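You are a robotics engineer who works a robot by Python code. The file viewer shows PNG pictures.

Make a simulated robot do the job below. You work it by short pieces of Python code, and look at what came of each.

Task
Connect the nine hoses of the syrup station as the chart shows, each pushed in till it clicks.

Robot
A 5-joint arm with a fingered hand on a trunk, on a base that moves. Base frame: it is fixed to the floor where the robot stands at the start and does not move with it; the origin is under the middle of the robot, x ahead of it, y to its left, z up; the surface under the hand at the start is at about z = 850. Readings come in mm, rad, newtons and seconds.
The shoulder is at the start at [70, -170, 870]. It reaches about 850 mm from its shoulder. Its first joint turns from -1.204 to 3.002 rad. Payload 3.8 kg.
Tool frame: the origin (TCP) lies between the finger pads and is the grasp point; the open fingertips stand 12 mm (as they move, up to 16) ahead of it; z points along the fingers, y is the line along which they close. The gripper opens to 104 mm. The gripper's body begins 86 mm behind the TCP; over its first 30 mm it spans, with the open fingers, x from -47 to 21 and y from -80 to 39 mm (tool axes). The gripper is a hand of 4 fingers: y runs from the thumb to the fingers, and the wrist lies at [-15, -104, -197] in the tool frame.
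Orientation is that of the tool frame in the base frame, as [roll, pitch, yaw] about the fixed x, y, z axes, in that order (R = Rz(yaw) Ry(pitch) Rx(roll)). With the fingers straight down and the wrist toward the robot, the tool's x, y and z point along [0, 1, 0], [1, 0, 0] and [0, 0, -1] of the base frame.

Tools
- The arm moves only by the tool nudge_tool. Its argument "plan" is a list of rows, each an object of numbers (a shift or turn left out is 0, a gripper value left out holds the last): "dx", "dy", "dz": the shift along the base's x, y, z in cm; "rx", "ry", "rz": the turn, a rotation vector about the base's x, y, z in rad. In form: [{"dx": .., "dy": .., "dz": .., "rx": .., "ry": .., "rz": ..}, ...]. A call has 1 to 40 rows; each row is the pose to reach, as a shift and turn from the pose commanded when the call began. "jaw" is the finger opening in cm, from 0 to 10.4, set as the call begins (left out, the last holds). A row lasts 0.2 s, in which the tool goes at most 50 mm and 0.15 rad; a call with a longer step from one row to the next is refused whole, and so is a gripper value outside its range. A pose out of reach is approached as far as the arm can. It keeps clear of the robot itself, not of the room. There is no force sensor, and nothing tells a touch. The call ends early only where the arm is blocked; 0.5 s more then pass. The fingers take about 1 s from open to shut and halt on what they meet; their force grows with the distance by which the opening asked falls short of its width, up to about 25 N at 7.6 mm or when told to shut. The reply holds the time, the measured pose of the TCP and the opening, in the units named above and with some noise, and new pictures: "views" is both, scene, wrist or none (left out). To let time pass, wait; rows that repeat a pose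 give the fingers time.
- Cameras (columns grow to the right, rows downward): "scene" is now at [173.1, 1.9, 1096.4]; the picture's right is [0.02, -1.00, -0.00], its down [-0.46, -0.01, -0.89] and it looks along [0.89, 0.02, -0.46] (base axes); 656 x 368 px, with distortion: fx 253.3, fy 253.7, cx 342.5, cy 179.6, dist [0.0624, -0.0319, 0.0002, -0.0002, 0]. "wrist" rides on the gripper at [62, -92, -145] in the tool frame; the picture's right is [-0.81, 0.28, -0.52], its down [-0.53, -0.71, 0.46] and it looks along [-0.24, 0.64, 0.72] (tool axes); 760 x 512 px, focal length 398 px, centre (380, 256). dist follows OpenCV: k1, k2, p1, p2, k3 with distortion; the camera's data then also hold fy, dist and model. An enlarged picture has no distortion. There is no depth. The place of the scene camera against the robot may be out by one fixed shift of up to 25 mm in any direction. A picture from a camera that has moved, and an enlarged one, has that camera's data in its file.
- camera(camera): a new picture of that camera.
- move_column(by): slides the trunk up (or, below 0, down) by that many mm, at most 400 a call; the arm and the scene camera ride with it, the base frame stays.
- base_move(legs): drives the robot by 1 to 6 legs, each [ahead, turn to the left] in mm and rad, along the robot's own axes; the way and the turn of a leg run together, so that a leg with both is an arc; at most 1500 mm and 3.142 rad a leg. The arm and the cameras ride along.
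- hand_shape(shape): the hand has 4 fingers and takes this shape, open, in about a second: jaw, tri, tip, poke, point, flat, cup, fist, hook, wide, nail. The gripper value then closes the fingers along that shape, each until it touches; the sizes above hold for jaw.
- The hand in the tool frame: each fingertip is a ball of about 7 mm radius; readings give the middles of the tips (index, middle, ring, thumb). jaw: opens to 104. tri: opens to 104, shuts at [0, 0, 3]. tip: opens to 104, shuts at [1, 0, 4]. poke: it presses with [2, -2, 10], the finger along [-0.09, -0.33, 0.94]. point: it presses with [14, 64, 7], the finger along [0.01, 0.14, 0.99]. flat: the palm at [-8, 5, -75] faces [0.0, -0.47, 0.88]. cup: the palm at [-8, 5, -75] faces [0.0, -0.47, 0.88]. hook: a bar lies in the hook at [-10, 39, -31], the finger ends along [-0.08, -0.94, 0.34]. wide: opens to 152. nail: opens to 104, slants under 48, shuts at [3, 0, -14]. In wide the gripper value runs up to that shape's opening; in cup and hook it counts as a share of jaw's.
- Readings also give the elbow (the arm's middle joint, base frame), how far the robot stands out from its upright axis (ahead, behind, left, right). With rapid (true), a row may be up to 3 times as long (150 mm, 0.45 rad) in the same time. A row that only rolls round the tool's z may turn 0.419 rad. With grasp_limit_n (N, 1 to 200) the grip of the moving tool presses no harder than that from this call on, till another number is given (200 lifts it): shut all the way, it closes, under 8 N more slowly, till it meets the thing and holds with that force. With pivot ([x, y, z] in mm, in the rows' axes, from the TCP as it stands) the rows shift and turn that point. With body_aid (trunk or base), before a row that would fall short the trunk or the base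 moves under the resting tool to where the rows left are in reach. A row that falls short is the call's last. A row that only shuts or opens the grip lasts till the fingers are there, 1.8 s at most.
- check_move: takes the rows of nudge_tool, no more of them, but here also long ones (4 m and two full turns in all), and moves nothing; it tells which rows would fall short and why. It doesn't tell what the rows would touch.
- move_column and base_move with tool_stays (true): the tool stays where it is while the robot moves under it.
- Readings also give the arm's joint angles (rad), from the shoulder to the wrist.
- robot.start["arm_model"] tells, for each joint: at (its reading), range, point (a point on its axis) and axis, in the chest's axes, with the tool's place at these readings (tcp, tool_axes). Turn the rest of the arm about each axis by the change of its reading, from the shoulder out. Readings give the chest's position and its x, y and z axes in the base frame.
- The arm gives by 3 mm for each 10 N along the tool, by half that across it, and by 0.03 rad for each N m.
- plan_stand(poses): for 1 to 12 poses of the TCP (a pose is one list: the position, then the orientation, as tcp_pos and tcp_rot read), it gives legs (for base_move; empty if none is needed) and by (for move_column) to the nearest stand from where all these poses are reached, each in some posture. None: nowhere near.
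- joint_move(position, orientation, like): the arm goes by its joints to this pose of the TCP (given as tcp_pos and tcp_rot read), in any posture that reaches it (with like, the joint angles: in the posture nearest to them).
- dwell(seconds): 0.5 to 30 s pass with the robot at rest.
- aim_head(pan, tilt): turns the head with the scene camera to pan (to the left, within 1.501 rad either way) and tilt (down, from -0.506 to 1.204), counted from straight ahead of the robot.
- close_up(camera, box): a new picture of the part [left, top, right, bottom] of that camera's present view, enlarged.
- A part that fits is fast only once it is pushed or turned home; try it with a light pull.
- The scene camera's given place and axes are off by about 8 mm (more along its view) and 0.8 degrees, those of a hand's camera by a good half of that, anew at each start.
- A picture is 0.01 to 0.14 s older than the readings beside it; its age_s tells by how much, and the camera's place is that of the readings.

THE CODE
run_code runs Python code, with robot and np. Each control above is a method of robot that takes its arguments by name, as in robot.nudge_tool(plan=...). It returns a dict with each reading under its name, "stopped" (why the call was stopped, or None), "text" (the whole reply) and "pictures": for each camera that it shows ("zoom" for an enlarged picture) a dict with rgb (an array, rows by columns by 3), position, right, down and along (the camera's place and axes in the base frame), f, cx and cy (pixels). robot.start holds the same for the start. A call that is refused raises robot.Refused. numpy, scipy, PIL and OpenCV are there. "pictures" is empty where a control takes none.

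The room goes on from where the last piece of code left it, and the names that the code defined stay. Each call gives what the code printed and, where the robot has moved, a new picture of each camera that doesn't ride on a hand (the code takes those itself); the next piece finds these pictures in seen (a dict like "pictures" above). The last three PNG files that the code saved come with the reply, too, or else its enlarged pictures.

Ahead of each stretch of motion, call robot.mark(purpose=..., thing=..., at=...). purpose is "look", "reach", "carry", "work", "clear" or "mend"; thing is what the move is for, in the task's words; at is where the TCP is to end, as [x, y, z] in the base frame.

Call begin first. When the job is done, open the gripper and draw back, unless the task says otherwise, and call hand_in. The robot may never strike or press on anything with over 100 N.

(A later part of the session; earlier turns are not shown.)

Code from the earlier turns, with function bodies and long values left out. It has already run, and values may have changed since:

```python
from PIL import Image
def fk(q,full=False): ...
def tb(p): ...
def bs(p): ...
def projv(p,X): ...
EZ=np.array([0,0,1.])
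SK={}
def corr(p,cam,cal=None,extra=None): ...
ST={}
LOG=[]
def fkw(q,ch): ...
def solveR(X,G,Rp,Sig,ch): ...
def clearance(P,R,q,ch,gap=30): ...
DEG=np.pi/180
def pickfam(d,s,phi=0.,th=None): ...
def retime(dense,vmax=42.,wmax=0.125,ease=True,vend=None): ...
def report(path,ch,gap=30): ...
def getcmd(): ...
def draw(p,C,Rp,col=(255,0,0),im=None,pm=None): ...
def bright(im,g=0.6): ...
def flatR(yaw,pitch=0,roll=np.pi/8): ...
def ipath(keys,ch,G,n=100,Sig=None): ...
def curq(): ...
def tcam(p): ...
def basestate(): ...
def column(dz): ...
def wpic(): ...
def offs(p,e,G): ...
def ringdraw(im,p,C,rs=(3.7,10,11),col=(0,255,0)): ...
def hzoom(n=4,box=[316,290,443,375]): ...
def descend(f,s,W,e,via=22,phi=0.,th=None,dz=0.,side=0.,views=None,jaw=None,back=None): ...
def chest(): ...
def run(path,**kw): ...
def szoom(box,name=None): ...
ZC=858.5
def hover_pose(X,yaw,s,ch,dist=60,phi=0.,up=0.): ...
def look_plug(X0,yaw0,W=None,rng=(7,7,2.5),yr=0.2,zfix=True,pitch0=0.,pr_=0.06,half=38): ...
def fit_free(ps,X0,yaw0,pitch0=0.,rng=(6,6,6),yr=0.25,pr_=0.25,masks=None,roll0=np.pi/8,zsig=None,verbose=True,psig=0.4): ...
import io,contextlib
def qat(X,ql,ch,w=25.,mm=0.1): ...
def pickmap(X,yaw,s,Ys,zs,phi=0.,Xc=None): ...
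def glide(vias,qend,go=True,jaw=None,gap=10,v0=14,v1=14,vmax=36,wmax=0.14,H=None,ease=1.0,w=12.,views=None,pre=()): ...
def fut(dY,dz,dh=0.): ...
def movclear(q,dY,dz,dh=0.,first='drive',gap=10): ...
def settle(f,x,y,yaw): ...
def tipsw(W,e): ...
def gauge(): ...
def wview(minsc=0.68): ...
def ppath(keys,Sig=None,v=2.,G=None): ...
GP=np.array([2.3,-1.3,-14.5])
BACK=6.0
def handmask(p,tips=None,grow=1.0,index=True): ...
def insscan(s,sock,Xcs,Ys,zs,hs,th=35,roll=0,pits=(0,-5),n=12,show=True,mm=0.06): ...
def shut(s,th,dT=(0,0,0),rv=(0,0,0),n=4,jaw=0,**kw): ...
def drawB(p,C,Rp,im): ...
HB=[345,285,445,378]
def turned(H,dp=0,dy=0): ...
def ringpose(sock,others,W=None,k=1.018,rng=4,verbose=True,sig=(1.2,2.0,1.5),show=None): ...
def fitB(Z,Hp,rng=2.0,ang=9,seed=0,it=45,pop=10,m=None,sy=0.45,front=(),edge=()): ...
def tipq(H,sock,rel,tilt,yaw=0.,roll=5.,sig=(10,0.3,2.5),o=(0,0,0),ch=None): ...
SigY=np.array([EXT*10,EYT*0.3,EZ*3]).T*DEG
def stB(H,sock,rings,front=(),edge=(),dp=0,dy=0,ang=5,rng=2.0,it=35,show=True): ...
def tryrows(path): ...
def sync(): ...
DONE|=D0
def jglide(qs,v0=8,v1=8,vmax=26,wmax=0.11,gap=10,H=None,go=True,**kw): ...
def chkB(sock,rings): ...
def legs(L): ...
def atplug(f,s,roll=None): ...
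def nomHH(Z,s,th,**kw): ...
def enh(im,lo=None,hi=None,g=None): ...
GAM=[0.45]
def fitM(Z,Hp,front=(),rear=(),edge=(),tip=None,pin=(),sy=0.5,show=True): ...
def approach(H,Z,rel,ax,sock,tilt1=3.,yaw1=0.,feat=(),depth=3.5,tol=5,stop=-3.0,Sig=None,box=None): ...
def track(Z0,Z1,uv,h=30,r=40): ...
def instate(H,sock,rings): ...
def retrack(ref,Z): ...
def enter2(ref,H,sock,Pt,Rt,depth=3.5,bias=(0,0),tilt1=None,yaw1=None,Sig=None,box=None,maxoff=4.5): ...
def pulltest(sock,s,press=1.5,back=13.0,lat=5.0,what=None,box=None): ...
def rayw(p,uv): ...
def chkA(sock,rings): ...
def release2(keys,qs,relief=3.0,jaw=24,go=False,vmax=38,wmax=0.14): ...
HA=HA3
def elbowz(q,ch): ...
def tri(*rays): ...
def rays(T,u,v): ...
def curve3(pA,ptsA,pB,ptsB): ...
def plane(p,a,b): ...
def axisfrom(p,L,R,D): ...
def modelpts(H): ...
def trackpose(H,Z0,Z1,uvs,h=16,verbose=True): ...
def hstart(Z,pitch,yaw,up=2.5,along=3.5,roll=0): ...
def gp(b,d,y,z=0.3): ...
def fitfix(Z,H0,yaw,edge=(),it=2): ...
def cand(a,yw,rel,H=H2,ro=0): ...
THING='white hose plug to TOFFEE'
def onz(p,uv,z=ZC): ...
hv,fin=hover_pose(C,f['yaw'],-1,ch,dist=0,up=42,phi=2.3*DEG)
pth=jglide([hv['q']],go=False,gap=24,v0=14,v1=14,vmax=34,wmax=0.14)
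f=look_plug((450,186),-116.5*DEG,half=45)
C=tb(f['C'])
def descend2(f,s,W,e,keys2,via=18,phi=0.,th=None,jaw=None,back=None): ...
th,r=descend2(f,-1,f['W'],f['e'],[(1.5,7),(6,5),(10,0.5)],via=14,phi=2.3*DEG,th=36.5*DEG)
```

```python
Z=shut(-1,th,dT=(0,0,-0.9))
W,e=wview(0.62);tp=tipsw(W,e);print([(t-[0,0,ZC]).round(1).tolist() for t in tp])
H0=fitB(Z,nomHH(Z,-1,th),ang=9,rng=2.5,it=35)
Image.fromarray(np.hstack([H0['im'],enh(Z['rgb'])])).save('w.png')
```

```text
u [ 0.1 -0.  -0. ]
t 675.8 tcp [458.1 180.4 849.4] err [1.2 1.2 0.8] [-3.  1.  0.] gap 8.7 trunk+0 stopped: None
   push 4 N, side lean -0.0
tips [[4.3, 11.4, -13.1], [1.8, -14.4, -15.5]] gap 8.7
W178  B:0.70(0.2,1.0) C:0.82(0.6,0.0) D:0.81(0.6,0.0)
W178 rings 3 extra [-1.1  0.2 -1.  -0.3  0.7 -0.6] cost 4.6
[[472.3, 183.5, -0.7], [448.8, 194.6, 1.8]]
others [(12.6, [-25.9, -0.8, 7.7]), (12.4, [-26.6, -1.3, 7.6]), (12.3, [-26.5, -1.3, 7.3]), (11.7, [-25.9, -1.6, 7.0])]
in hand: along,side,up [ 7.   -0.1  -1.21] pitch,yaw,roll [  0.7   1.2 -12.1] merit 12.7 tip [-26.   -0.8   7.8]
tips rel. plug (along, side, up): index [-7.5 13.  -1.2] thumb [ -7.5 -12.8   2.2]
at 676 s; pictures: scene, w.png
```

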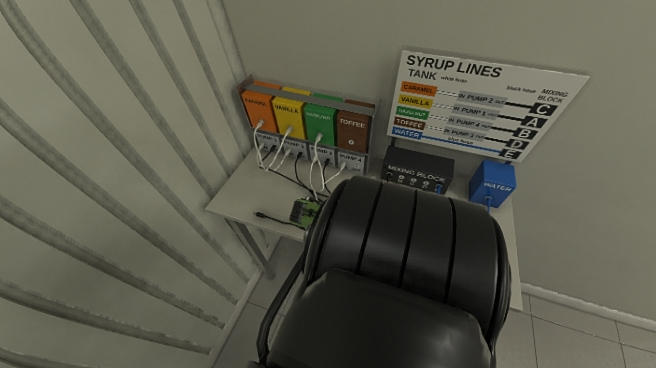

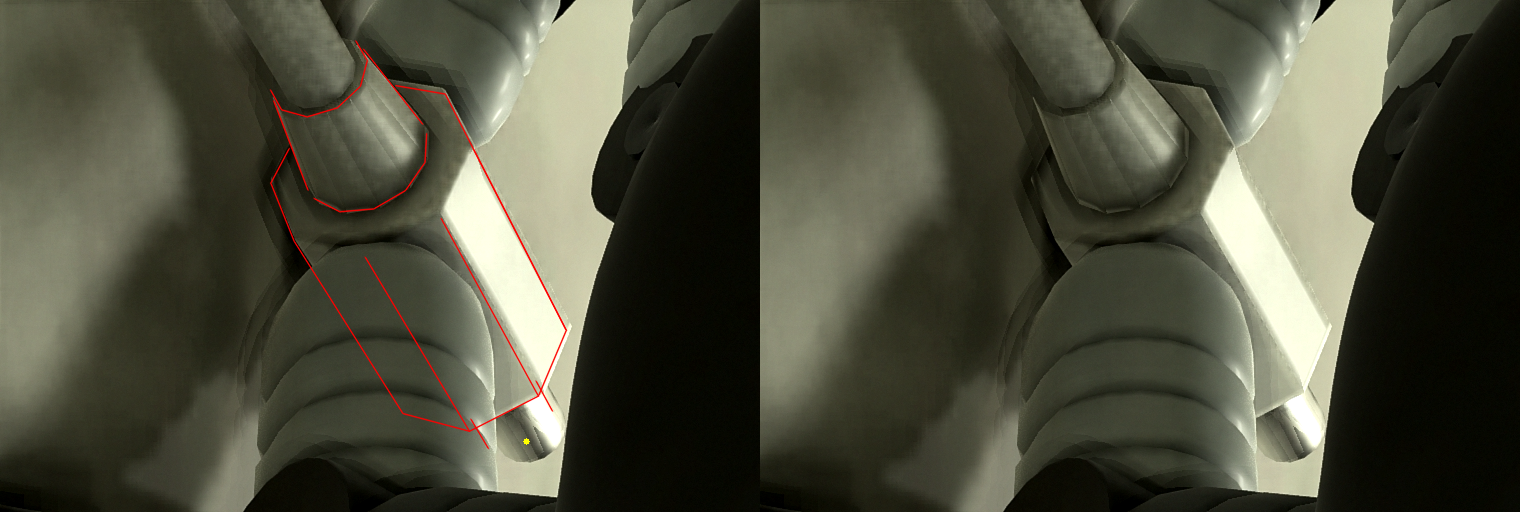

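```python
Hp=turned(H0,-22,2);print(Hp['tip'].round(1))
qe=tipq(Hp,'tof',(-13,0,-2),15,roll=2,sig=(10,0.3,3),o=(-0.8,-1.4,-0.2))
pth=glide([np.array([468,190,890]),np.array([540,215,960]),np.array([640,262,1003])],qe['q'],go=False,H=H0,v0=10,v1=12,vmax=34);print(tryrows(pth))
```

```text
[-32.2   0.5  -4.4]
tip (-13, 0, -2) roll -2 tilt 15.0 yaw 0.0 theta 29 [-0.76  1.25  1.19 -0.1   0.95] m 0.39 (24.7, 'ringPIP', 'rack')
rows 18 min clear (24.7, 'ringPIP', 'rack') min margin 0.19
   [461. 189. 865.] [-0.02  0.51  0.99 -1.75  1.61] [-0.41 -0.91  0.  ] [ 0.9  -0.43  0.03]
   [477. 192. 905.] [-0.14  0.58  1.25 -1.82  1.44] [-0.21 -0.98  0.04] [ 0.97 -0.23 -0.01]
   [500. 200. 930.] [-0.29  0.67  1.47 -1.72  1.34] [ 0.05 -1.   -0.02] [ 1.    0.03 -0.02]
   [524. 209. 948.] [-0.43  0.77  1.61 -1.54  1.29] [ 0.31 -0.95 -0.07] [ 0.96  0.29 -0.01]
   [547. 218. 964.] [-0.58  0.9   1.68 -1.32  1.25] [ 0.55 -0.83 -0.1 ] [0.85 0.53 0.01]
   [575. 231. 980.] [-0.7   1.04  1.68 -1.09  1.22] [ 0.75 -0.66 -0.08] [ 0.67  0.74 -0.  ]
   [608. 248. 995.] [-0.81  1.2   1.61 -0.83  1.16] [ 0.9  -0.44 -0.04] [ 0.46  0.89 -0.05]
   [ 640.  262. 1002.] [-0.87  1.3   1.47 -0.52  1.11] [ 0.97 -0.23 -0.05] [ 0.25  0.96 -0.1 ]
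   [ 665.  271. 1005.] [-0.84  1.31  1.3  -0.21  1.04] [ 0.99 -0.09 -0.12] [ 0.1   0.99 -0.08]
   [ 682.  277. 1006.] [-0.76  1.25  1.19 -0.1   0.95] [ 0.99 -0.05 -0.12] [ 0.07  1.   -0.04]
every row is in reach
at 676 s; pictures: scene
```

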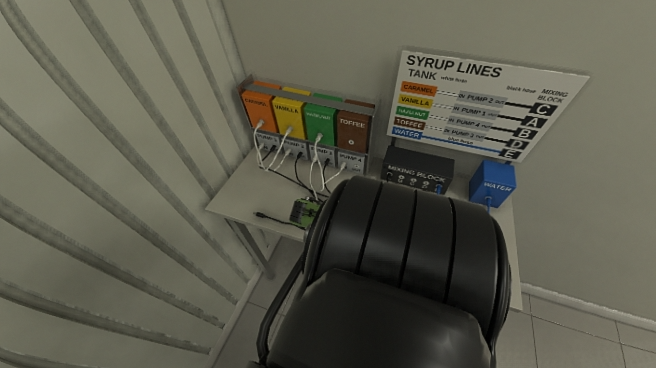

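```python
robot.mark(purpose='carry',thing=THING,at=[float(v) for v in qe['P']])
run(pth);gauge()
Z=hzoom(1,HB);W=wpic();p0=corr(W,'wrist');im=enh(W['rgb'])
for n in ('tof','haz','P4I','P4O','P3O','P3I'):ringdraw(im,p0,SK[n],rs=(11,))
Image.fromarray(np.hstack([im,drawB(tcam(Z),Hp['C'],Hp['R'],enh(Z['rgb']))])).save('w.png')
```

```text
t 679.9 tcp [691.9 278.6 993.4] err [ 0.4  1.6 -0.9] [ 1. -0.  0.] gap 8.5 trunk+0 stopped: None
   push -1 N, side lean -0.0
tips [[4.3, 11.4, -13.1], [1.8, -14.4, -15.5]] gap 8.5
at 680 s; pictures: scene, w.png
```

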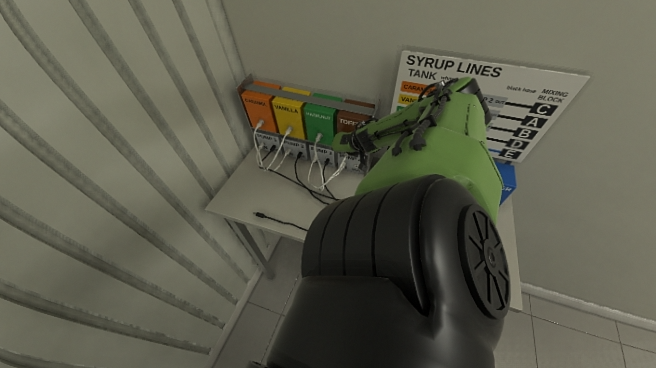

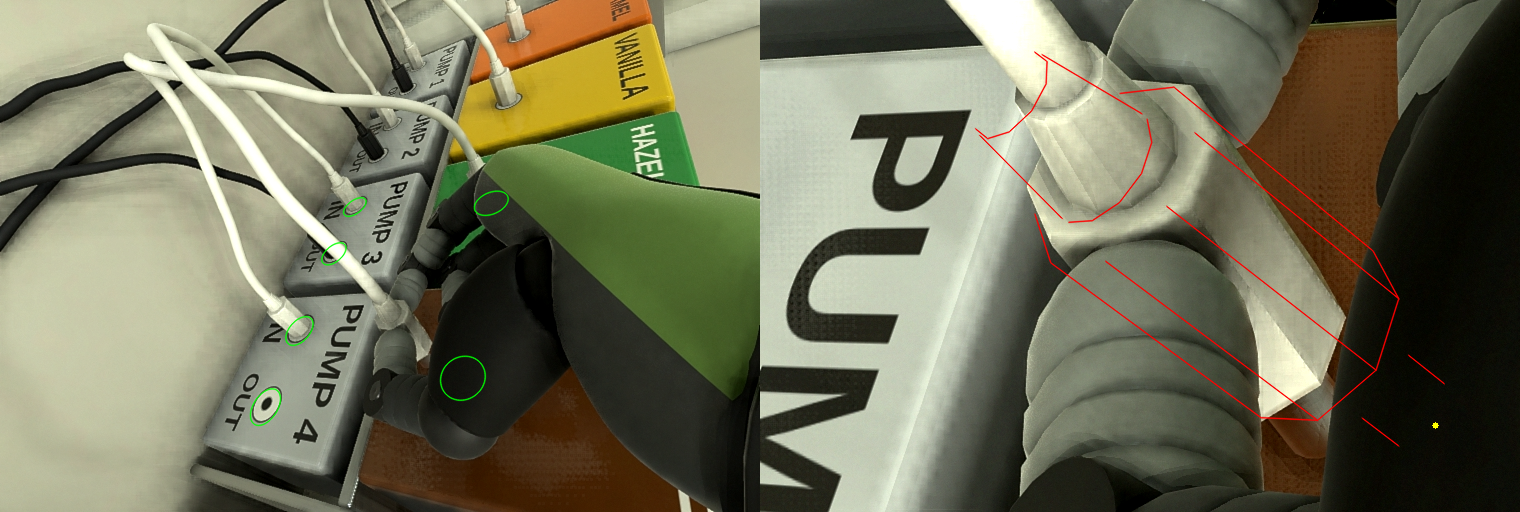

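```python
s=stB(H0,'tof',['P4O','P4I','P3I'],front=[(582,323),(560,385)],dp=-6,dy=-2,ang=7)
```

```text
ring offset [0.17 1.58 0.79] {'P4O': 0.35, 'P4I': 0.25, 'P3I': 0.24}
others [(15.1, [-27.9, -0.3, 4.6]), (15.0, [-27.7, -0.5, 4.4]), (15.0, [-27.6, -0.5, 4.4]), (15.0, [-28.1, -0.2, 4.9])]
in hand: along,side,up [ 6.83  0.18 -0.64] pitch,yaw,roll [ -5.5   1.6 -13.1] merit 15.1 tip [-27.9  -0.3   4.7]
tips rel. plug (along, side, up): index [-7.4 12.7 -1. ] thumb [ -7.2 -13.1   2.4]
tip [-11.9  -1.6 -12.8] yaw,tilt [-2.4 -0.7] GP [-47.6  -0.1 -11.1] tool-cmd [-0.4 -1.8 -1.2] theta 29
at 680 s; pictures: w.png
```

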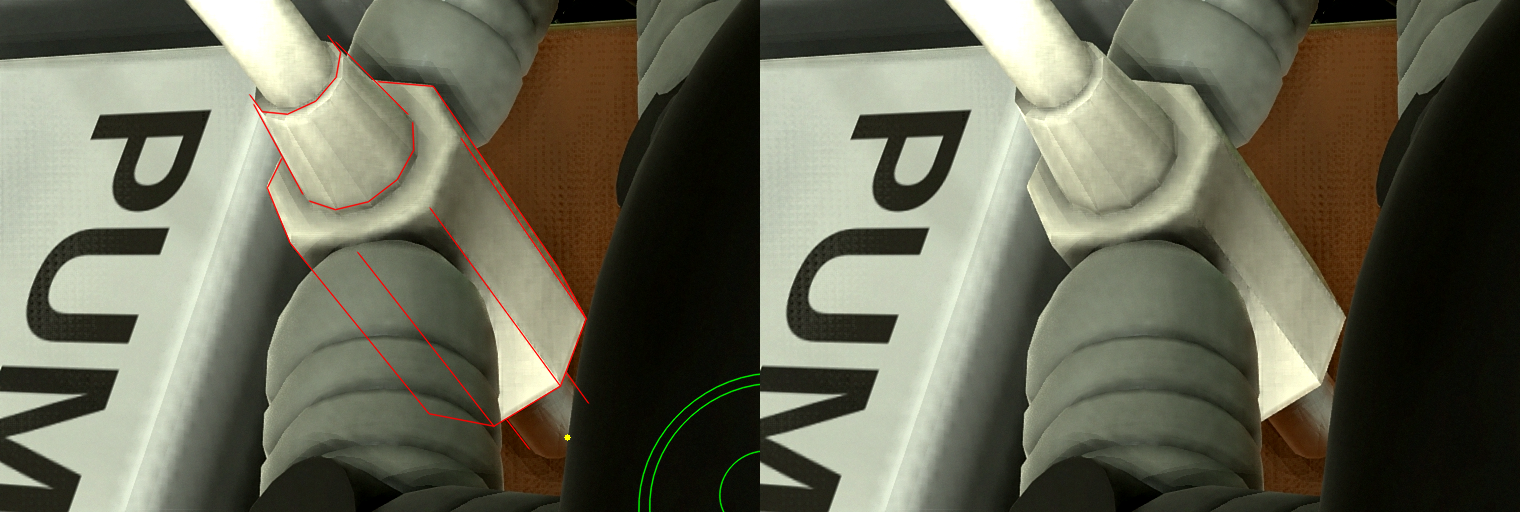

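```python
H=s['H']
run(ppath([((4,1.4,11),(0,-2.5,2),5.0),((8.2,1.6,12.8),(0,-3.5,2.4),3.5)],G=H['tip'],Sig=SigY));gauge()
s=stB(H,'tof',['P4O','P4I','P3I'],front=[(582,323),(560,385)],ang=4,rng=1.5,it=25)
```

```text
rows 5 u [-0.34  0.   -0.04] q [-0.8   1.31  1.21 -0.13  0.93] (19.7, 'ringPIP', 'rack')
t 681.3 tcp [ 701.   277.4 1004.9] err [ 0.7  0.5 -0.6] [1. 3. 1.] gap 8.5 trunk+0 stopped: None
   push -1 N, side lean -0.0
tips [[4.3, 11.4, -13.1], [1.8, -14.4, -15.5]] gap 8.5
ring offset [0.72 0.99 0.45] {'P4O': 0.35, 'P4I': 0.25, 'P3I': 0.25}
others [(13.3, [-27.9, -0.3, 4.5]), (13.3, [-27.9, -0.3, 4.5]), (13.2, [-27.8, -0.3, 4.5]), (13.2, [-27.8, -0.5, 4.4])]
in hand: along,side,up [ 6.79  0.18 -0.63] pitch,yaw,roll [ -5.7   1.6 -13.1] merit 13.3 tip [-27.9  -0.3   4.5]
tips rel. plug (along, side, up): index [-7.4 12.7 -1. ] thumb [ -7.1 -13.1   2.4]
tip [-4.7  0.8  0.2] yaw,tilt [0.2 2.9] GP [-40.4   0.7  -0.3] tool-cmd [-1.3 -1.1 -1. ] theta 33
at 681 s; pictures: scene, w.png
```

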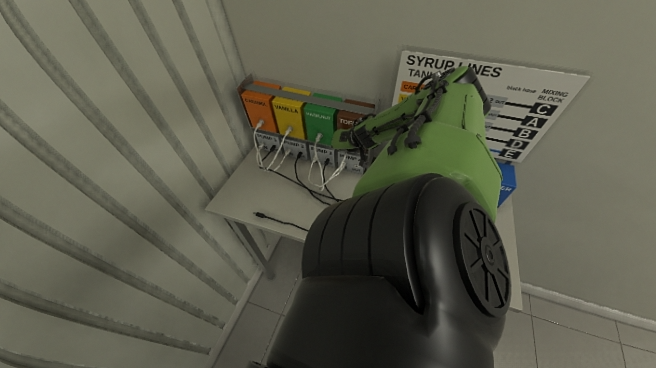

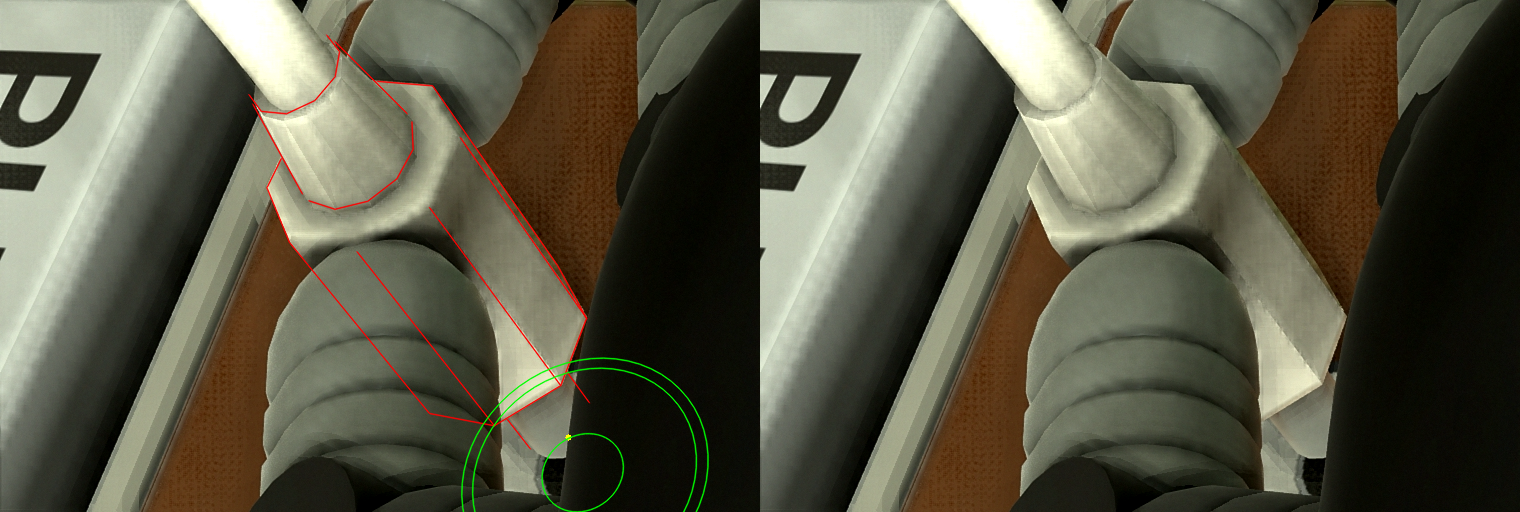

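```python
ref=dict(Z=s['Z'],front=[(582,323),(560,385)])
H,ok=enter2(ref,s['H'],'tof',s['P'],s['R'],depth=4.5,tilt1=1.5)
Z1,W,e=instate(H,'tof',['P4O','P4I','P3I'])
```

```text
tip [-4.7  0.8  0.2] axis [0.2 2.9]
rows 4 u [ 0.21 -0.    0.02] q [-0.77  1.28  1.14 -0.05  0.92] (9.6, 'ringPIP', 'rack')
t 682.5 tcp [ 708.   276.5 1006.7] err [-1.3 -0.1  0.8] [0. 0. 2.] gap 8.4 trunk+0 stopped: None
   push 2 N, side lean -0.2
tips [[4.3, 11.4, -13.1], [1.8, -14.4, -15.5]] gap 8.4
lean [-0.27 -0.2 ]
ring offset [0.23 0.93 0.79] {'P4O': 0.35, 'P4I': 0.25, 'P3I': 0.23}
tip [3.9 0.1 0.6] axis [0.2 1.6] GP [-31.8   0.    0.9] tool-cmd [-1.9 -1.  -0.4] theta 32
at 683 s; pictures: scene, w.png
```

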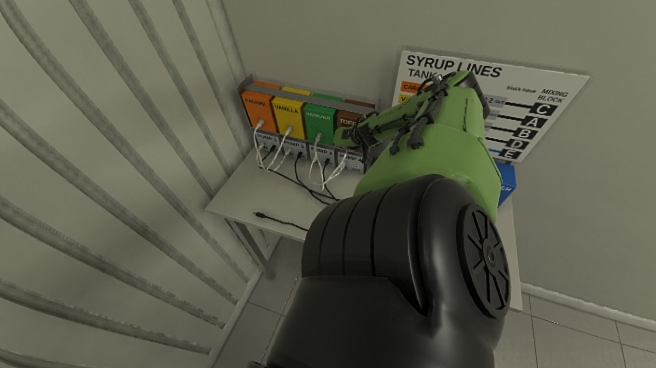

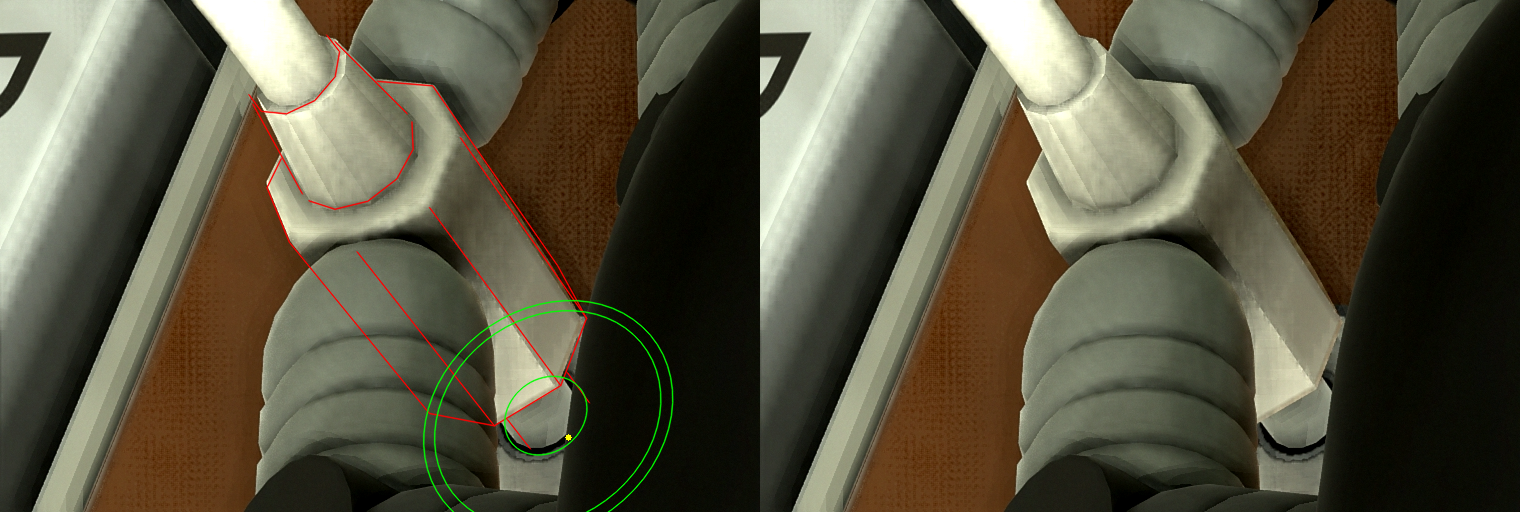

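```python
run(ppath([((7,-0.8,-0.2),(0,-3.5,0),2.5),((18.5,-4.2,-0.3),(0,-7,0),2.5)],Sig=SigY));gauge();chkB('tof',['P4O','P4I','P3I'])
```

```text
rows 10 u [-0.22  0.   -0.01] q [-0.69  1.23  1.12 -0.13  0.75] (-4.3, 'ringPIP', 'rack')
t 685.1 tcp [ 722.8  276.4 1008.2] err [-6.2  4.5  1.3] [0. 1. 9.] gap 8.7 trunk+0 stopped: None
   push 15 N, side lean 0.7
tips [[4.3, 11.4, -13.1], [3.2, -13.0, -15.5]] gap 8.7
ring offset [1.52 1.36 0.17] {'P4O': 0.35, 'P4I': 0.25, 'P3I': 0.18}
GP [-19.9   0.1   1.5] tool-cmd [-8.5  3.3  0.5]
at 685 s; pictures: scene, w.png
```

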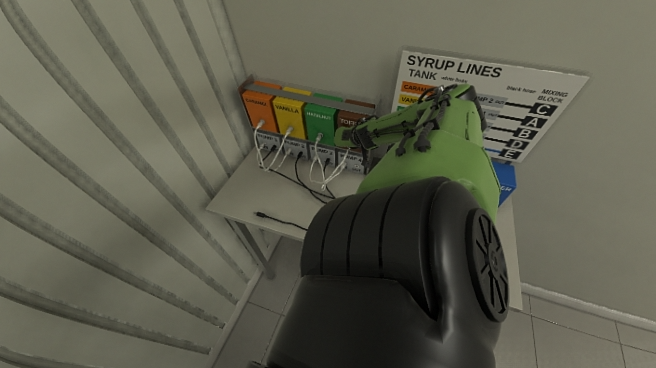

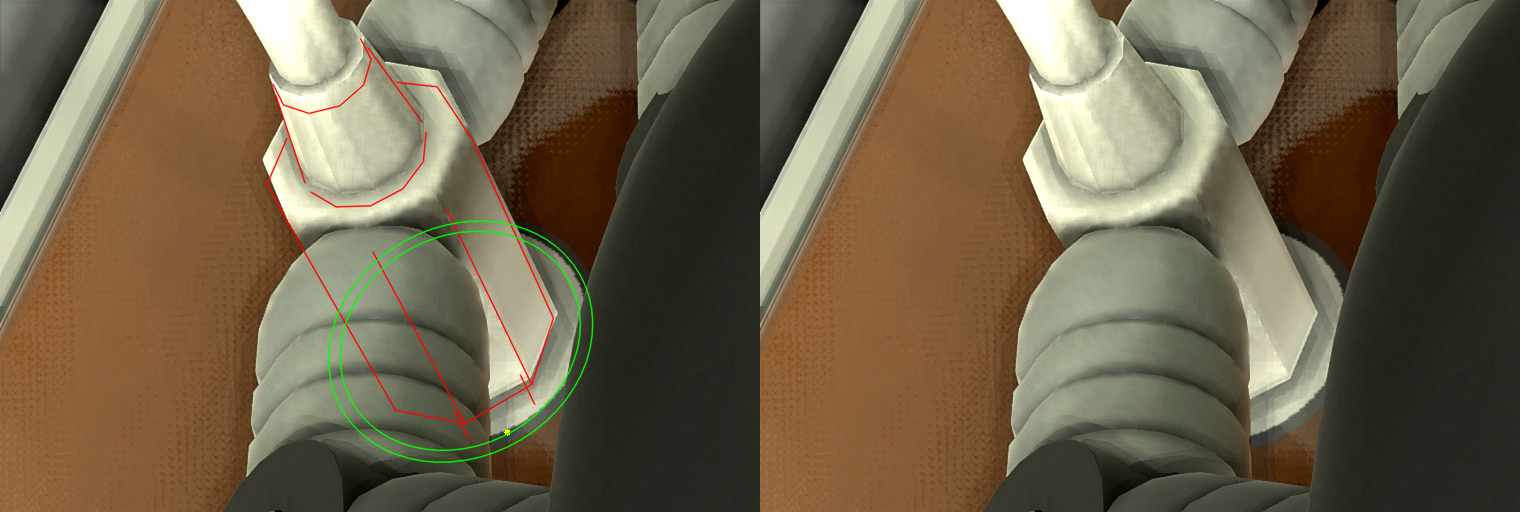

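```python
pulltest('tof',-1,press=2.5,back=13.5,lat=5.5)
```

```text
rows 2 u [ 0.02 -0.    0.  ] q [-0.68  1.23  1.11 -0.13  0.74] (-6.8, 'ringPIP', 'rack')
t 685.6 tcp [ 723.3  276.6 1008.3] err [-8.2  4.6  1.4] [-2. -3. 11.] gap 8.7 trunk+0 stopped: None
   push 20 N, side lean 0.8
rows 4 u [-0.05  0.   -0.  ] q [-0.7   1.24  1.17 -0.18  0.76] (-3.4, 'ringPIP', 'rack')
t 686.9 tcp [ 722.3  277.  1005.9] err [ 4.2 -0.4 -1. ] [-2.  3. -1.] gap 8.1 trunk+0 stopped: None
   push -7 N, side lean 0.1
tips [[4.3, 11.4, -13.1], [2.4, -13.1, -15.1]] gap 8.1
at 687 s; pictures: scene, z.png
```

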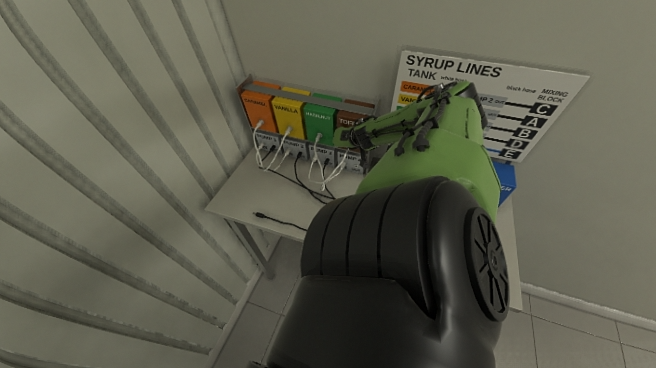

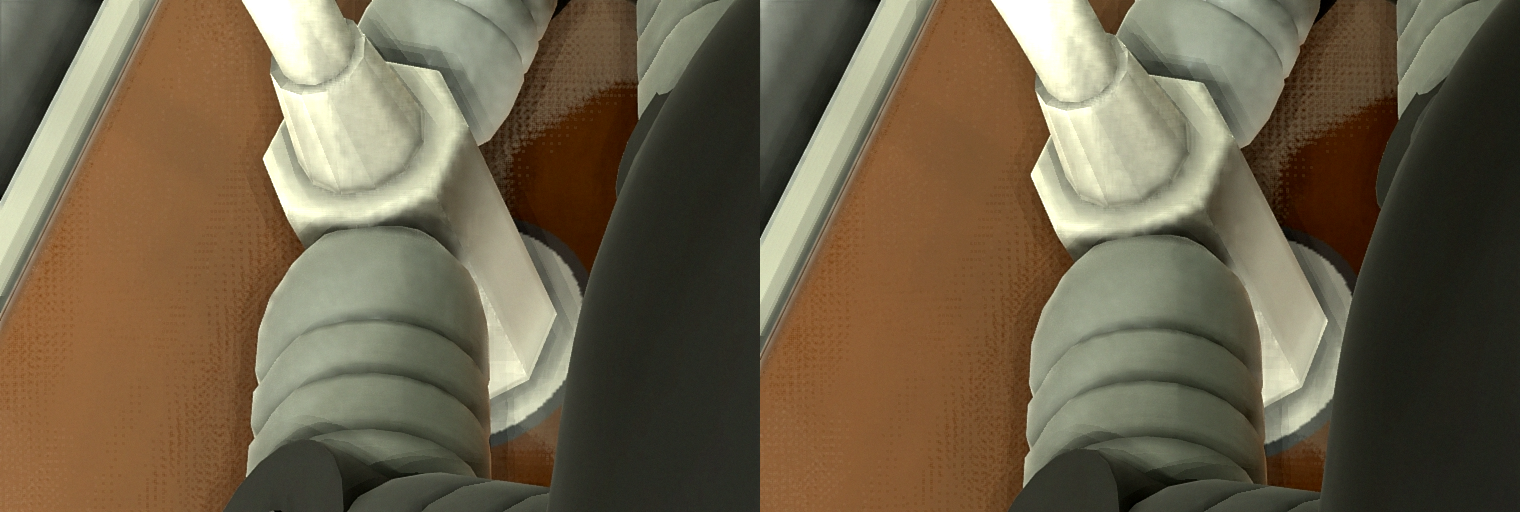

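```python
DONE.add('tof')
S=robot.camera(camera='scene')['pictures']['scene'];S['hd']=ST['xyh'][2];pS=corr(S,'scene');uv=projv(pS,bs([431,519,ZC]));print(uv)
z=szoom([int(uv[0])-50,int(uv[1])-30,int(uv[0])+60,int(uv[1])+32]);pz=corr(z,'scene')
im=draw(pz,bs([431,519,ZC]),flatR(90*DEG),im=bright(z['rgb'],0.75));Image.fromarray(im).save('z.png')
print(basestate())
pickmap((431,519),90*DEG,1,range(-160,121,20),range(1140,1321,20),-1.5*DEG)
```

```text
[259.934 214.331]
(np.float64(-18.98965184472833), np.float64(11.229230731265877), np.float64(0.0012203508540475916))
      -160 -140 -120 -100  -80  -60  -40  -20    0   20   40   60   80  100  120
 1140    .    .    .    .    .    .  3.9  0.8    .    .    .    .    .    .    .
 1160    .    .    .    .    .    .  6.9  2.1  0.2  1.4  4.9    .    .    .    .
 1180    .    .    .    .    .    .    .  5.0  1.2  0.0  1.2  4.1  7.7    .    .
 1200    .    .    .    .    .    .    .  9.5  4.1  1.0  0.0  0.7  2.2    .    .
 1220    .    .    .    .    .    .    .    .  8.9  4.2  1.4  0.1  0.1  0.5    .
 1240    .    .    .    .    .    .    .    .    .  9.5  5.2  2.4  0.9  0.2  0.0
 1260    .    .    .    .    .    .    .    .    .    .    .  7.2  4.5  2.8  1.8
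 1280    .    .    .    .    .    .    .    .    .    .    .    .    .  8.1  6.3
 1300    .    .    .    .    .    .    .    .    .    .    .    .    .    .    .
 1320    .    .    .    .    .    .    .    .    .    .    .    .    .    .    .
at 687 s; pictures: z.png
```

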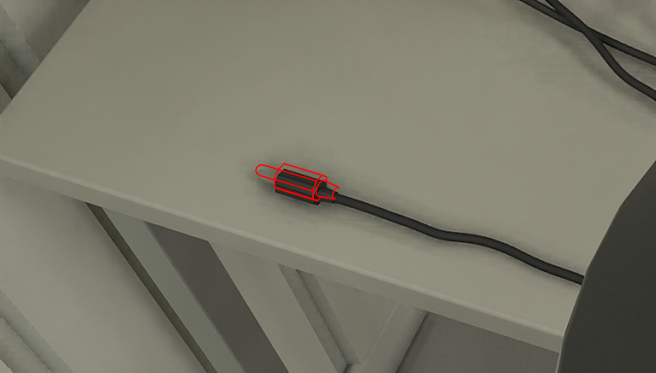

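```python
for ro in (10,20,28):
    print('roll',ro);o=insscan(1,'P4O',[-19],range(-300,-120,15),(1160,1175,1190,1205),[0],th=31,roll=ro,pits=(0,-6),n=5)
for l in LOG:
    if isinstance(l,dict) and abs(tb(l['P'])[0]-720)<25 and l['CP'][2]<1260 and l['t']>380:print(round(l['t']),tb(l['P']).round(0),np.round(l['q'],2),tb(l['CP']).round(0))
```

```text
roll 10
0.3 h 0 X -19 Y -135 z 1205 [(14, 0.69, 0.14, (-0.8, 'heel', 'boottof')), (14, 0.56, 0.14, (-12.2, 'heel', 'boottof'))]
0.7 h 0 X -19 Y -135 z 1190 [(14, 0.72, 0.1, (-0.8, 'heel', 'boottof')), (14, 0.6, 0.1, (-12.2, 'heel', 'boottof'))]
1.1 h 0 X -19 Y -135 z 1175 [(14, 0.76, 0.07, (-0.8, 'heel', 'boottof')), (14, 0.64, 0.07, (-12.2, 'heel', 'boottof'))]
1.4 h 0 X -19 Y -150 z 1160 [(17, 0.75, 0.07, (-0.9, 'heel', 'boottof')), (17, 0.63, 0.07, (-11.6, 'heel', 'boottof'))]
roll 20
0.0 h 0 X -19 Y -165 z 1205 [(20, 0.61, 0.23, (0.1, 'heel', 'boottof')), (20, 0.46, 0.23, (-9.2, 'heel', 'boottof'))]
0.0 h 0 X -19 Y -165 z 1190 [(20, 0.64, 0.19, (0.0, 'heel', 'boottof')), (20, 0.51, 0.19, (-9.5, 'heel', 'boottof'))]
0.1 h 0 X -19 Y -180 z 1175 [(23, 0.64, 0.19, (1.7, 'heel', 'boottof')), (23, 0.5, 0.2, (-6.4, 'heel', 'boottof'))]
0.1 h 0 X -19 Y -150 z 1205 [(17, 0.65, 0.18, (-0.8, 'heel', 'boottof')), (17, 0.51, 0.19, (-11.4, 'heel', 'boottof'))]
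0.2 h 0 X -19 Y -165 z 1175 [(20, 0.68, 0.15, (-0.0, 'heel', 'boottof')), (20, 0.55, 0.15, (-9.6, 'heel', 'boottof'))]
roll 28
0.0 h 0 X -19 Y -210 z 1160 [(29, 0.57, 0.26, (7.6, 'heel', 'boottof')), (30, 0.42, 0.27, (1.0, 'cam', 'rack'))]
0.0 h 0 X -19 Y -195 z 1160 [(26, 0.62, 0.21, (4.3, 'heel', 'boottof')), (26, 0.48, 0.21, (-2.3, 'heel', 'boottof'))]
0.0 h 0 X -19 Y -195 z 1175 [(26, 0.59, 0.24, (4.3, 'heel', 'boottof')), (26, 0.44, 0.25, (-2.2, 'heel', 'boottof'))]
0.0 h 0 X -19 Y -195 z 1190 [(26, 0.55, 0.25, (4.5, 'heel', 'boottof')), (27, 0.39, 0.29, (-1.7, 'heel', 'boottof'))]
0.1 h 0 X -19 Y -180 z 1205 [(24, 0.56, 0.26, (2.0, 'heel', 'boottof')), (24, 0.4, 0.28, (-5.6, 'heel', 'boottof'))]
470 [696. 498. 881.] [ 0.99  0.82  0.49 -1.55  2.73] [ -19.   19. 1188.]
471 [702. 494. 879.] [ 0.99  0.83  0.48 -1.53  2.7 ] [ -19.   19. 1188.]
474 [718. 497. 880.] [ 0.93  0.84  0.54 -1.47  2.72] [ -19.   21. 1187.]
474 [719. 496. 882.] [ 0.92  0.84  0.55 -1.47  2.71] [ -20.   22. 1190.]
475 [717. 496. 882.] [ 0.92  0.85  0.54 -1.46  2.72] [ -21.   22. 1187.]
476 [716. 495. 882.] [ 0.89  0.84  0.61 -1.52  2.72] [ -17.   23. 1188.]
501 [697. 424. 880.] [ 0.6   0.87  0.71 -1.78  2.7 ] [ -17.   79. 1252.]
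502 [702. 423. 879.] [ 0.61  0.88  0.68 -1.75  2.7 ] [ -18.   79. 1251.]
504 [716. 424. 882.] [ 0.65  0.89  0.6  -1.66  2.7 ] [ -21.   80. 1250.]
505 [713. 422. 881.] [ 0.63  0.89  0.65 -1.71  2.7 ] [ -16.   80. 1251.]
at 687 s; pictures: none, as the robot has not moved
```

```python
ch=chest();chL=fut(0,1186-ch[0][2]);hv,fin=hover_pose((429,519),90*DEG,1,chL,dist=30,up=28,phi=-1.5*DEG);qe=hv['q'];q0=curq();print(q0.round(2),qe.round(2),fin['q'].round(2),fin['u'].round(2))
print(tb(fkw(qe,ch)[0]).round(0),movclear(qe,0,1186-ch[0][2],gap=24))
v0=qat((694,280,1040),q0+np.array([-0.03,0.1,0.15,-0.2,0.1]),ch);v1=qat((620,350,1110),q0*0.65+qe*0.35,ch)
pth=release2([np.array([-6,0,10])],[v0,v1,qe],relief=3.5,vmax=42)
```

```text
[-0.71  1.24  1.17 -0.18  0.77] [ 0.14  0.76  2.05 -1.77  1.84] [ 0.09  0.7   1.91 -1.57  1.82] [0.15 0.7  0.6 ]
[ 431.  503. 1190.] (30.2, 'elbow', 'table')
rows 18 min clear (21.0, 'ringPIP', 'rack') min margin 0.24
   [ 711.  277. 1017.] [-0.7   1.24  1.15 -0.17  0.75] theta 39 (3.0, 'ringPIP', 'rack')
   [ 709.  276. 1022.] [-0.74  1.28  1.18 -0.18  0.82] theta 38 (3.6, 'ringPIP', 'rack')
   [ 701.  280. 1032.] [-0.83  1.35  1.27 -0.29  0.87] theta 40 (14.0, 'ringPIP', 'rack')
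   [ 695.  281. 1039.] [-0.85  1.38  1.35 -0.45  0.86] theta 44 (21.0, 'ringPIP', 'rack')
   [ 683.  286. 1045.] [-0.83  1.37  1.44 -0.61  0.87] theta 46 (29.6, 'thDist', 'boottof')
   [ 668.  300. 1057.] [-0.78  1.36  1.52 -0.77  0.91] theta 46 (39.0, 'thDist', 'boottof')
   [ 652.  319. 1074.] [-0.71  1.34  1.61 -0.93  0.96] theta 45 (60.2, 'ringPIP', 'rack')
   [ 636.  336. 1091.] [-0.64  1.32  1.67 -1.06  1.02] theta 43 (73.5, 'ringPIP', 'rack')
   [ 621.  352. 1108.] [-0.57  1.3   1.73 -1.18  1.08] theta 41 (86.8, 'ringPIP', 'rack')
   [ 605.  365. 1122.] [-0.5   1.26  1.79 -1.28  1.14] theta 38 (101.1, 'ringPIP', 'rack')
   [ 589.  376. 1132.] [-0.43  1.23  1.83 -1.36  1.2 ] theta 35 (115.9, 'idxDIP', 'rack')
   [ 573.  386. 1139.] [-0.37  1.18  1.87 -1.43  1.27] theta 31 (129.6, 'idxDIP', 'rack')
   [ 557.  397. 1146.] [-0.3   1.14  1.9  -1.49  1.34] theta 28 (144.1, 'idxDIP', 'rack')
   [ 540.  408. 1151.] [-0.24  1.09  1.93 -1.55  1.41] theta 24 (159.3, 'idxDIP', 'rack')
   [ 523.  420. 1157.] [-0.18  1.04  1.96 -1.6   1.47] theta 21 (175.1, 'idxDIP', 'rack')
   [ 505.  433. 1164.] [-0.12  0.98  1.98 -1.64  1.54] theta 17 (191.5, 'idxDIP', 'rack')
   [ 488.  448. 1171.] [-0.06  0.93  2.   -1.68  1.61] theta 14 (208.6, 'idxDIP', 'rack')
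   [ 469.  463. 1180.] [ 0.    0.88  2.02 -1.71  1.69] theta 11 (226.4, 'idxDIP', 'rack')
   [ 451.  479. 1190.] [ 0.06  0.82  2.03 -1.74  1.76] theta 8 (243.9, 'idxPIP', 'rack')
   [ 433.  494. 1201.] [ 0.12  0.77  2.04 -1.76  1.82] theta 5 (248.7, 'cam', 'left')
   [ 429.  498. 1204.] [ 0.14  0.76  2.05 -1.77  1.84] theta 4 (246.9, 'cam', 'left')
every row is in reach
at 687 s; pictures: scene
```

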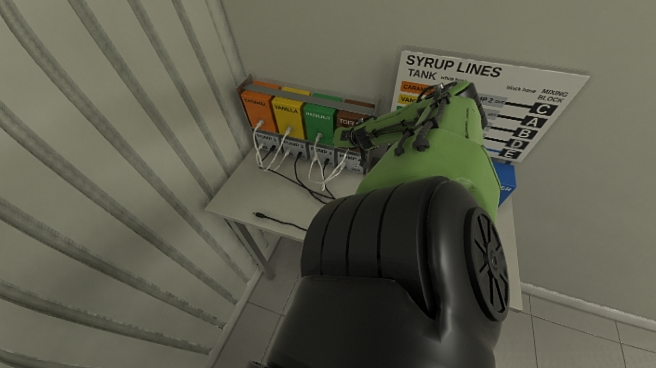

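```python
def armpts(q,ch):
    pts=fk(q,True)[2];return [tb(ch[0]+ch[1]@pts[i]).round(0).tolist() for i in (1,2,3)]
for q in (hv,fin):print(armpts(q['q'],chL),clearance(q['P'],q['R'],q['q'],chL,24),tb(q['P']+q['R']@np.array([62,-92,-145.])).round(0))
for z in (1186,1200):
    c2=fut(0,z-ch[0][2]);h2,f2=hover_pose((429,519),90*DEG,1,c2,dist=30,up=28,phi=-1.5*DEG);print(z,armpts(f2['q'],c2),f2['u'].round(1))
```

```text
[[151.0, 81.0, 1186.0], [384.0, 144.0, 945.0], [313.0, 397.0, 1056.0]] (30.2, 'elbow', 'table') [ 329.  489. 1050.]
[[151.0, 81.0, 1186.0], [369.0, 135.0, 930.0], [326.0, 406.0, 1008.0]] (4.7, 'thDist', 'table') [ 337.  499. 1000.]
1186 [[151.0, 81.0, 1186.0], [369.0, 135.0, 930.0], [326.0, 406.0, 1008.0]] [0.1 0.7 0.6]
1200 [[151.0, 81.0, 1200.0], [366.0, 132.0, 941.0], [328.0, 406.0, 1009.0]] [0.3 1.2 1. ]
at 687 s; pictures: none, as the robot has not moved
```

```python
THING='black hose plug to PUMP 4 OUT'
ch=chest();chL=fut(0,1191-ch[0][2]);hv,fin=hover_pose((429,519),90*DEG,1,chL,dist=30,up=26,phi=-1.5*DEG);qe=hv['q']
with contextlib.redirect_stdout(io.StringIO()):pth=release2([np.array([-6,0,10])],[v0,v1,qe],relief=3.5,vmax=42)
robot.mark(purpose='clear',thing='white hose plug in TOFFEE',at=[float(v) for v in pth[-1]['P']])
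run(pth,jaw=24)
robot.mark(purpose='reach',thing=THING,at=[float(v) for v in hv['P']])
column(1191-ST['CP'][2]);sync()
GAM[0]=0.5
W=wpic();p0=corr(W,'wrist');im=enh(W['rgb']);draw(p0,bs([429,519,ZC]),flatR(90*DEG),im=im);Image.fromarray(im).save('w.png')
```

```text
t 692.0 tcp [ 432.3  506.3 1183. ] err [ 1.   2.8 -0.5] [1. 5. 1.] gap 24.6 trunk+0 stopped: None
   push -1 N, side lean -0.1
t 695.6 chest z 1192.7 tcp [431.1 505.3 898.4] tcp-cmd (array([ 0.1,  0.8, -0.4]), array([ 1.,  2., -1.])) None
cmd drift [ 0.5  0.4 -1. ]
at 696 s; pictures: scene, w.png
```

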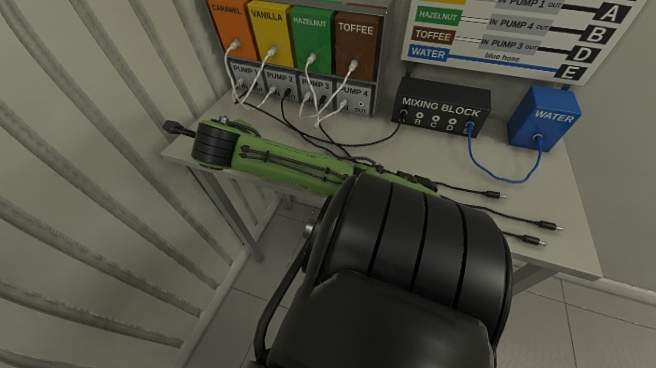

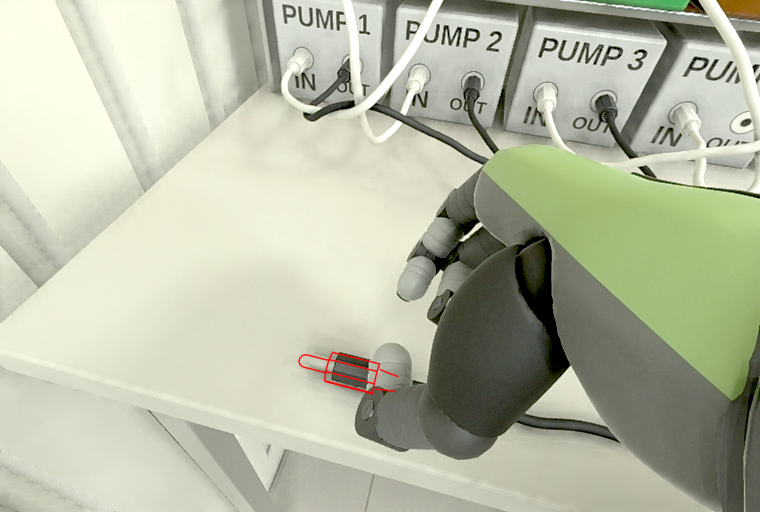

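```python
f=look_plug((430,515),90*DEG,W=W,half=40)
C=tb(f['C']);print(C.round(1),f['yaw']/DEG,f['e'].round(1),f.get('roll'),tb(offs(f['W'],f['e'],GP)[0]).round(1))
W2,e2,scs=ringpose(None,['P1I','P2I','P2O','P3I','P3O','P4O'],W=W)
Image.fromarray(np.hstack([enh(f['Z']['rgb']),f['im']])).save('w.png')
```

```text
W179 
W179 rings 0 extra [ 0.6  0.6 -1.2  0.   0.5 -0.1] cost 0.0
plug at [429.8 515.9 859. ] yaw 89.2 pitch -1.1 roll 20.2 score 1.17
[429.8 515.9 859. ] 89.18945859944034 [ 0.6  0.6 -1.2  0.   0.5 -0.1] 0.35173354390624456 [-0.1 -0.3  0.6]
ring offset [-1.41 -0.16 -0.56] {'P1I': 0.25, 'P2I': 0.25, 'P2O': 0.23, 'P3I': 0.24, 'P3O': 0.25}
at 696 s; pictures: w.png
```

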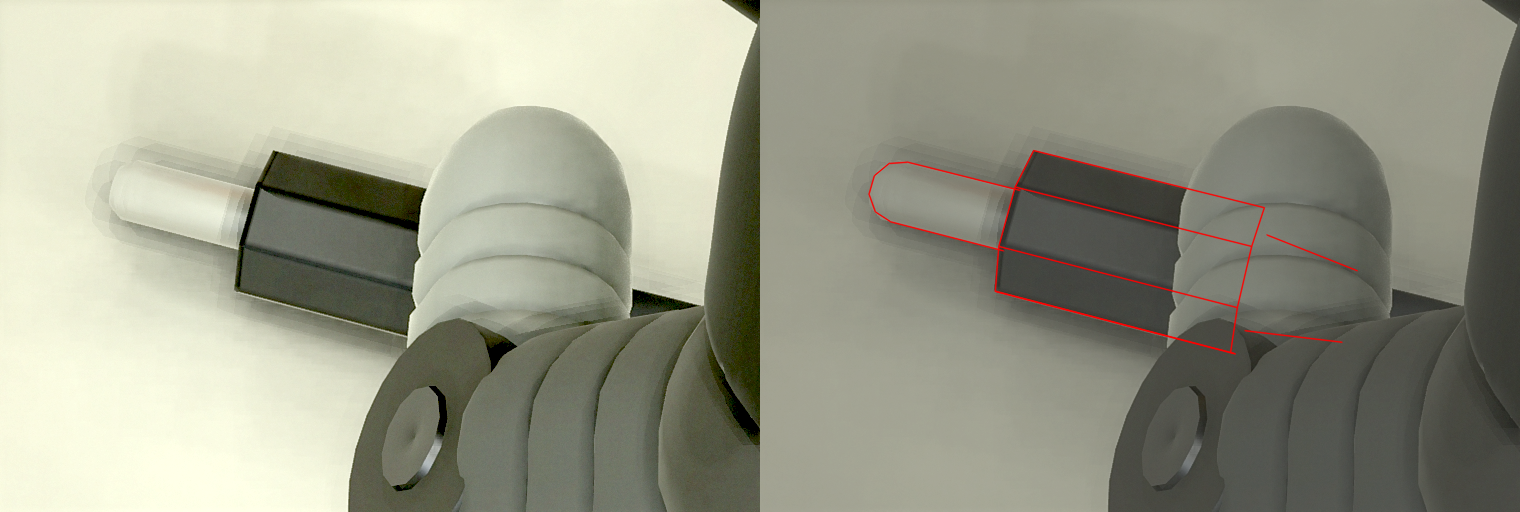

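```python
settle(f,429.8,515.9,f['yaw'])
th,r=descend(f,1,f['W'],f['e'],via=18,phi=-1.5*DEG,th=31*DEG,dz=0.5)
W,e=atplug(f,1)
```

```text
theta 29.9 dev [1.1 1.2 1.5] off [-0.1 -0.3  0.6] q [ 0.08  0.7   1.91 -1.55  1.84]
rows 5 min clear (4.8, 'thDist', 'table') min margin 0.31
t 696.9 tcp [429.9 515.7 844.9] err [-1.2  0.2  0.3] [-6. -3.  1.] gap 24.6 trunk+0 stopped: None
   push 1 N, side lean -0.1
W180 
W180 rings 0 extra [-0.2 -0.8 -0.4 -0.7  0.3 -0.2] cost 0.0
tips rel plug (along,left,z): [[-5.6, -20.5, -0.7], [-6.7, 18.6, 0.4]]
tips [[1.5, 19.1, -13.5], [2.2, -20.0, -14.7]] gap 24.6
at 697 s; pictures: scene, w.png
```

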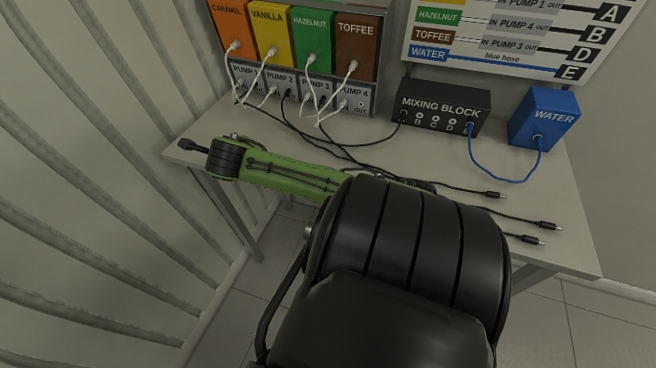

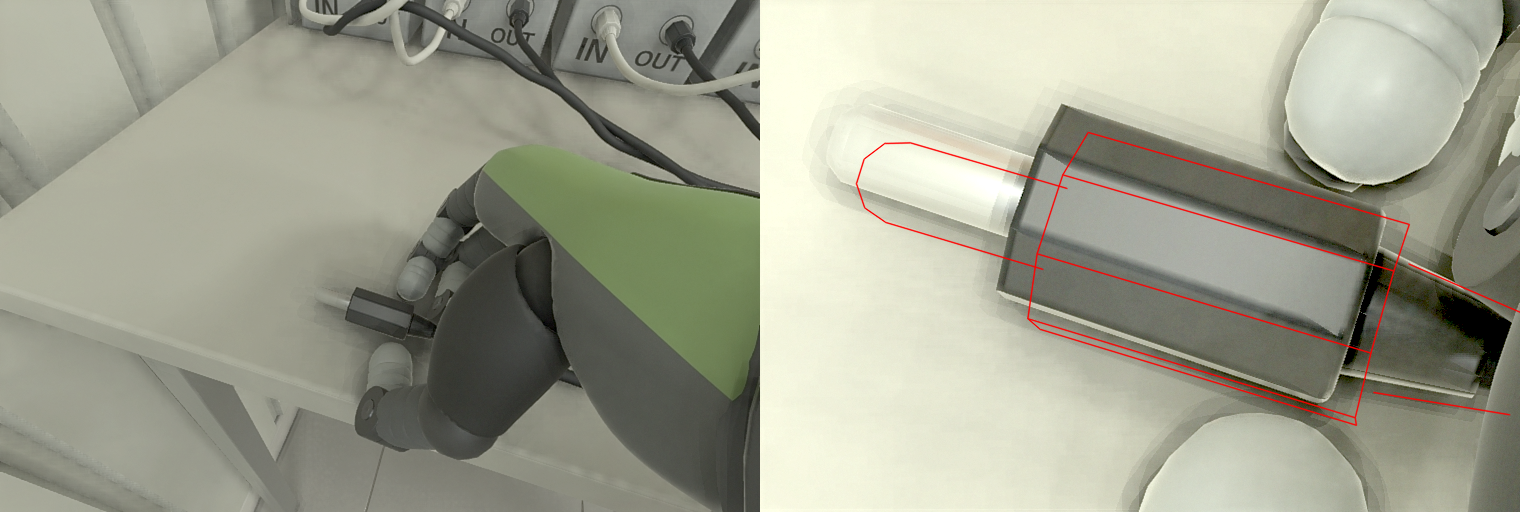

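```python
Z=hzoom(1,HA);p=corr(Z,'wrist',extra=e)
f2=fit_free([p],np.array([430.5,518,ZC]),89*DEG,0.,rng=(4,4,2.5),yr=0.1,pr_=0.05,masks=[handmask(Z)],zsig=1.5)
C=tb(f2['C']);d=tb(f2['R'][:,0]);l=np.cross([0,0,1],d);print([np.round([(t-C)@d,(t-C)@l,t[2]-C[2]],1).tolist() for t in tipsw(W,e)])
Image.fromarray(draw(p,f2['C'],f2['R'],im=enh(Z['rgb']))).save('w.png')
```

```text
plug at [431.1 518.7 858.9] yaw 89.6 pitch 3.8 roll 15.4 score 1.52
[[-8.7, -19.2, -1.1], [-9.4, 19.8, 0.0]]
at 697 s; pictures: w.png
```

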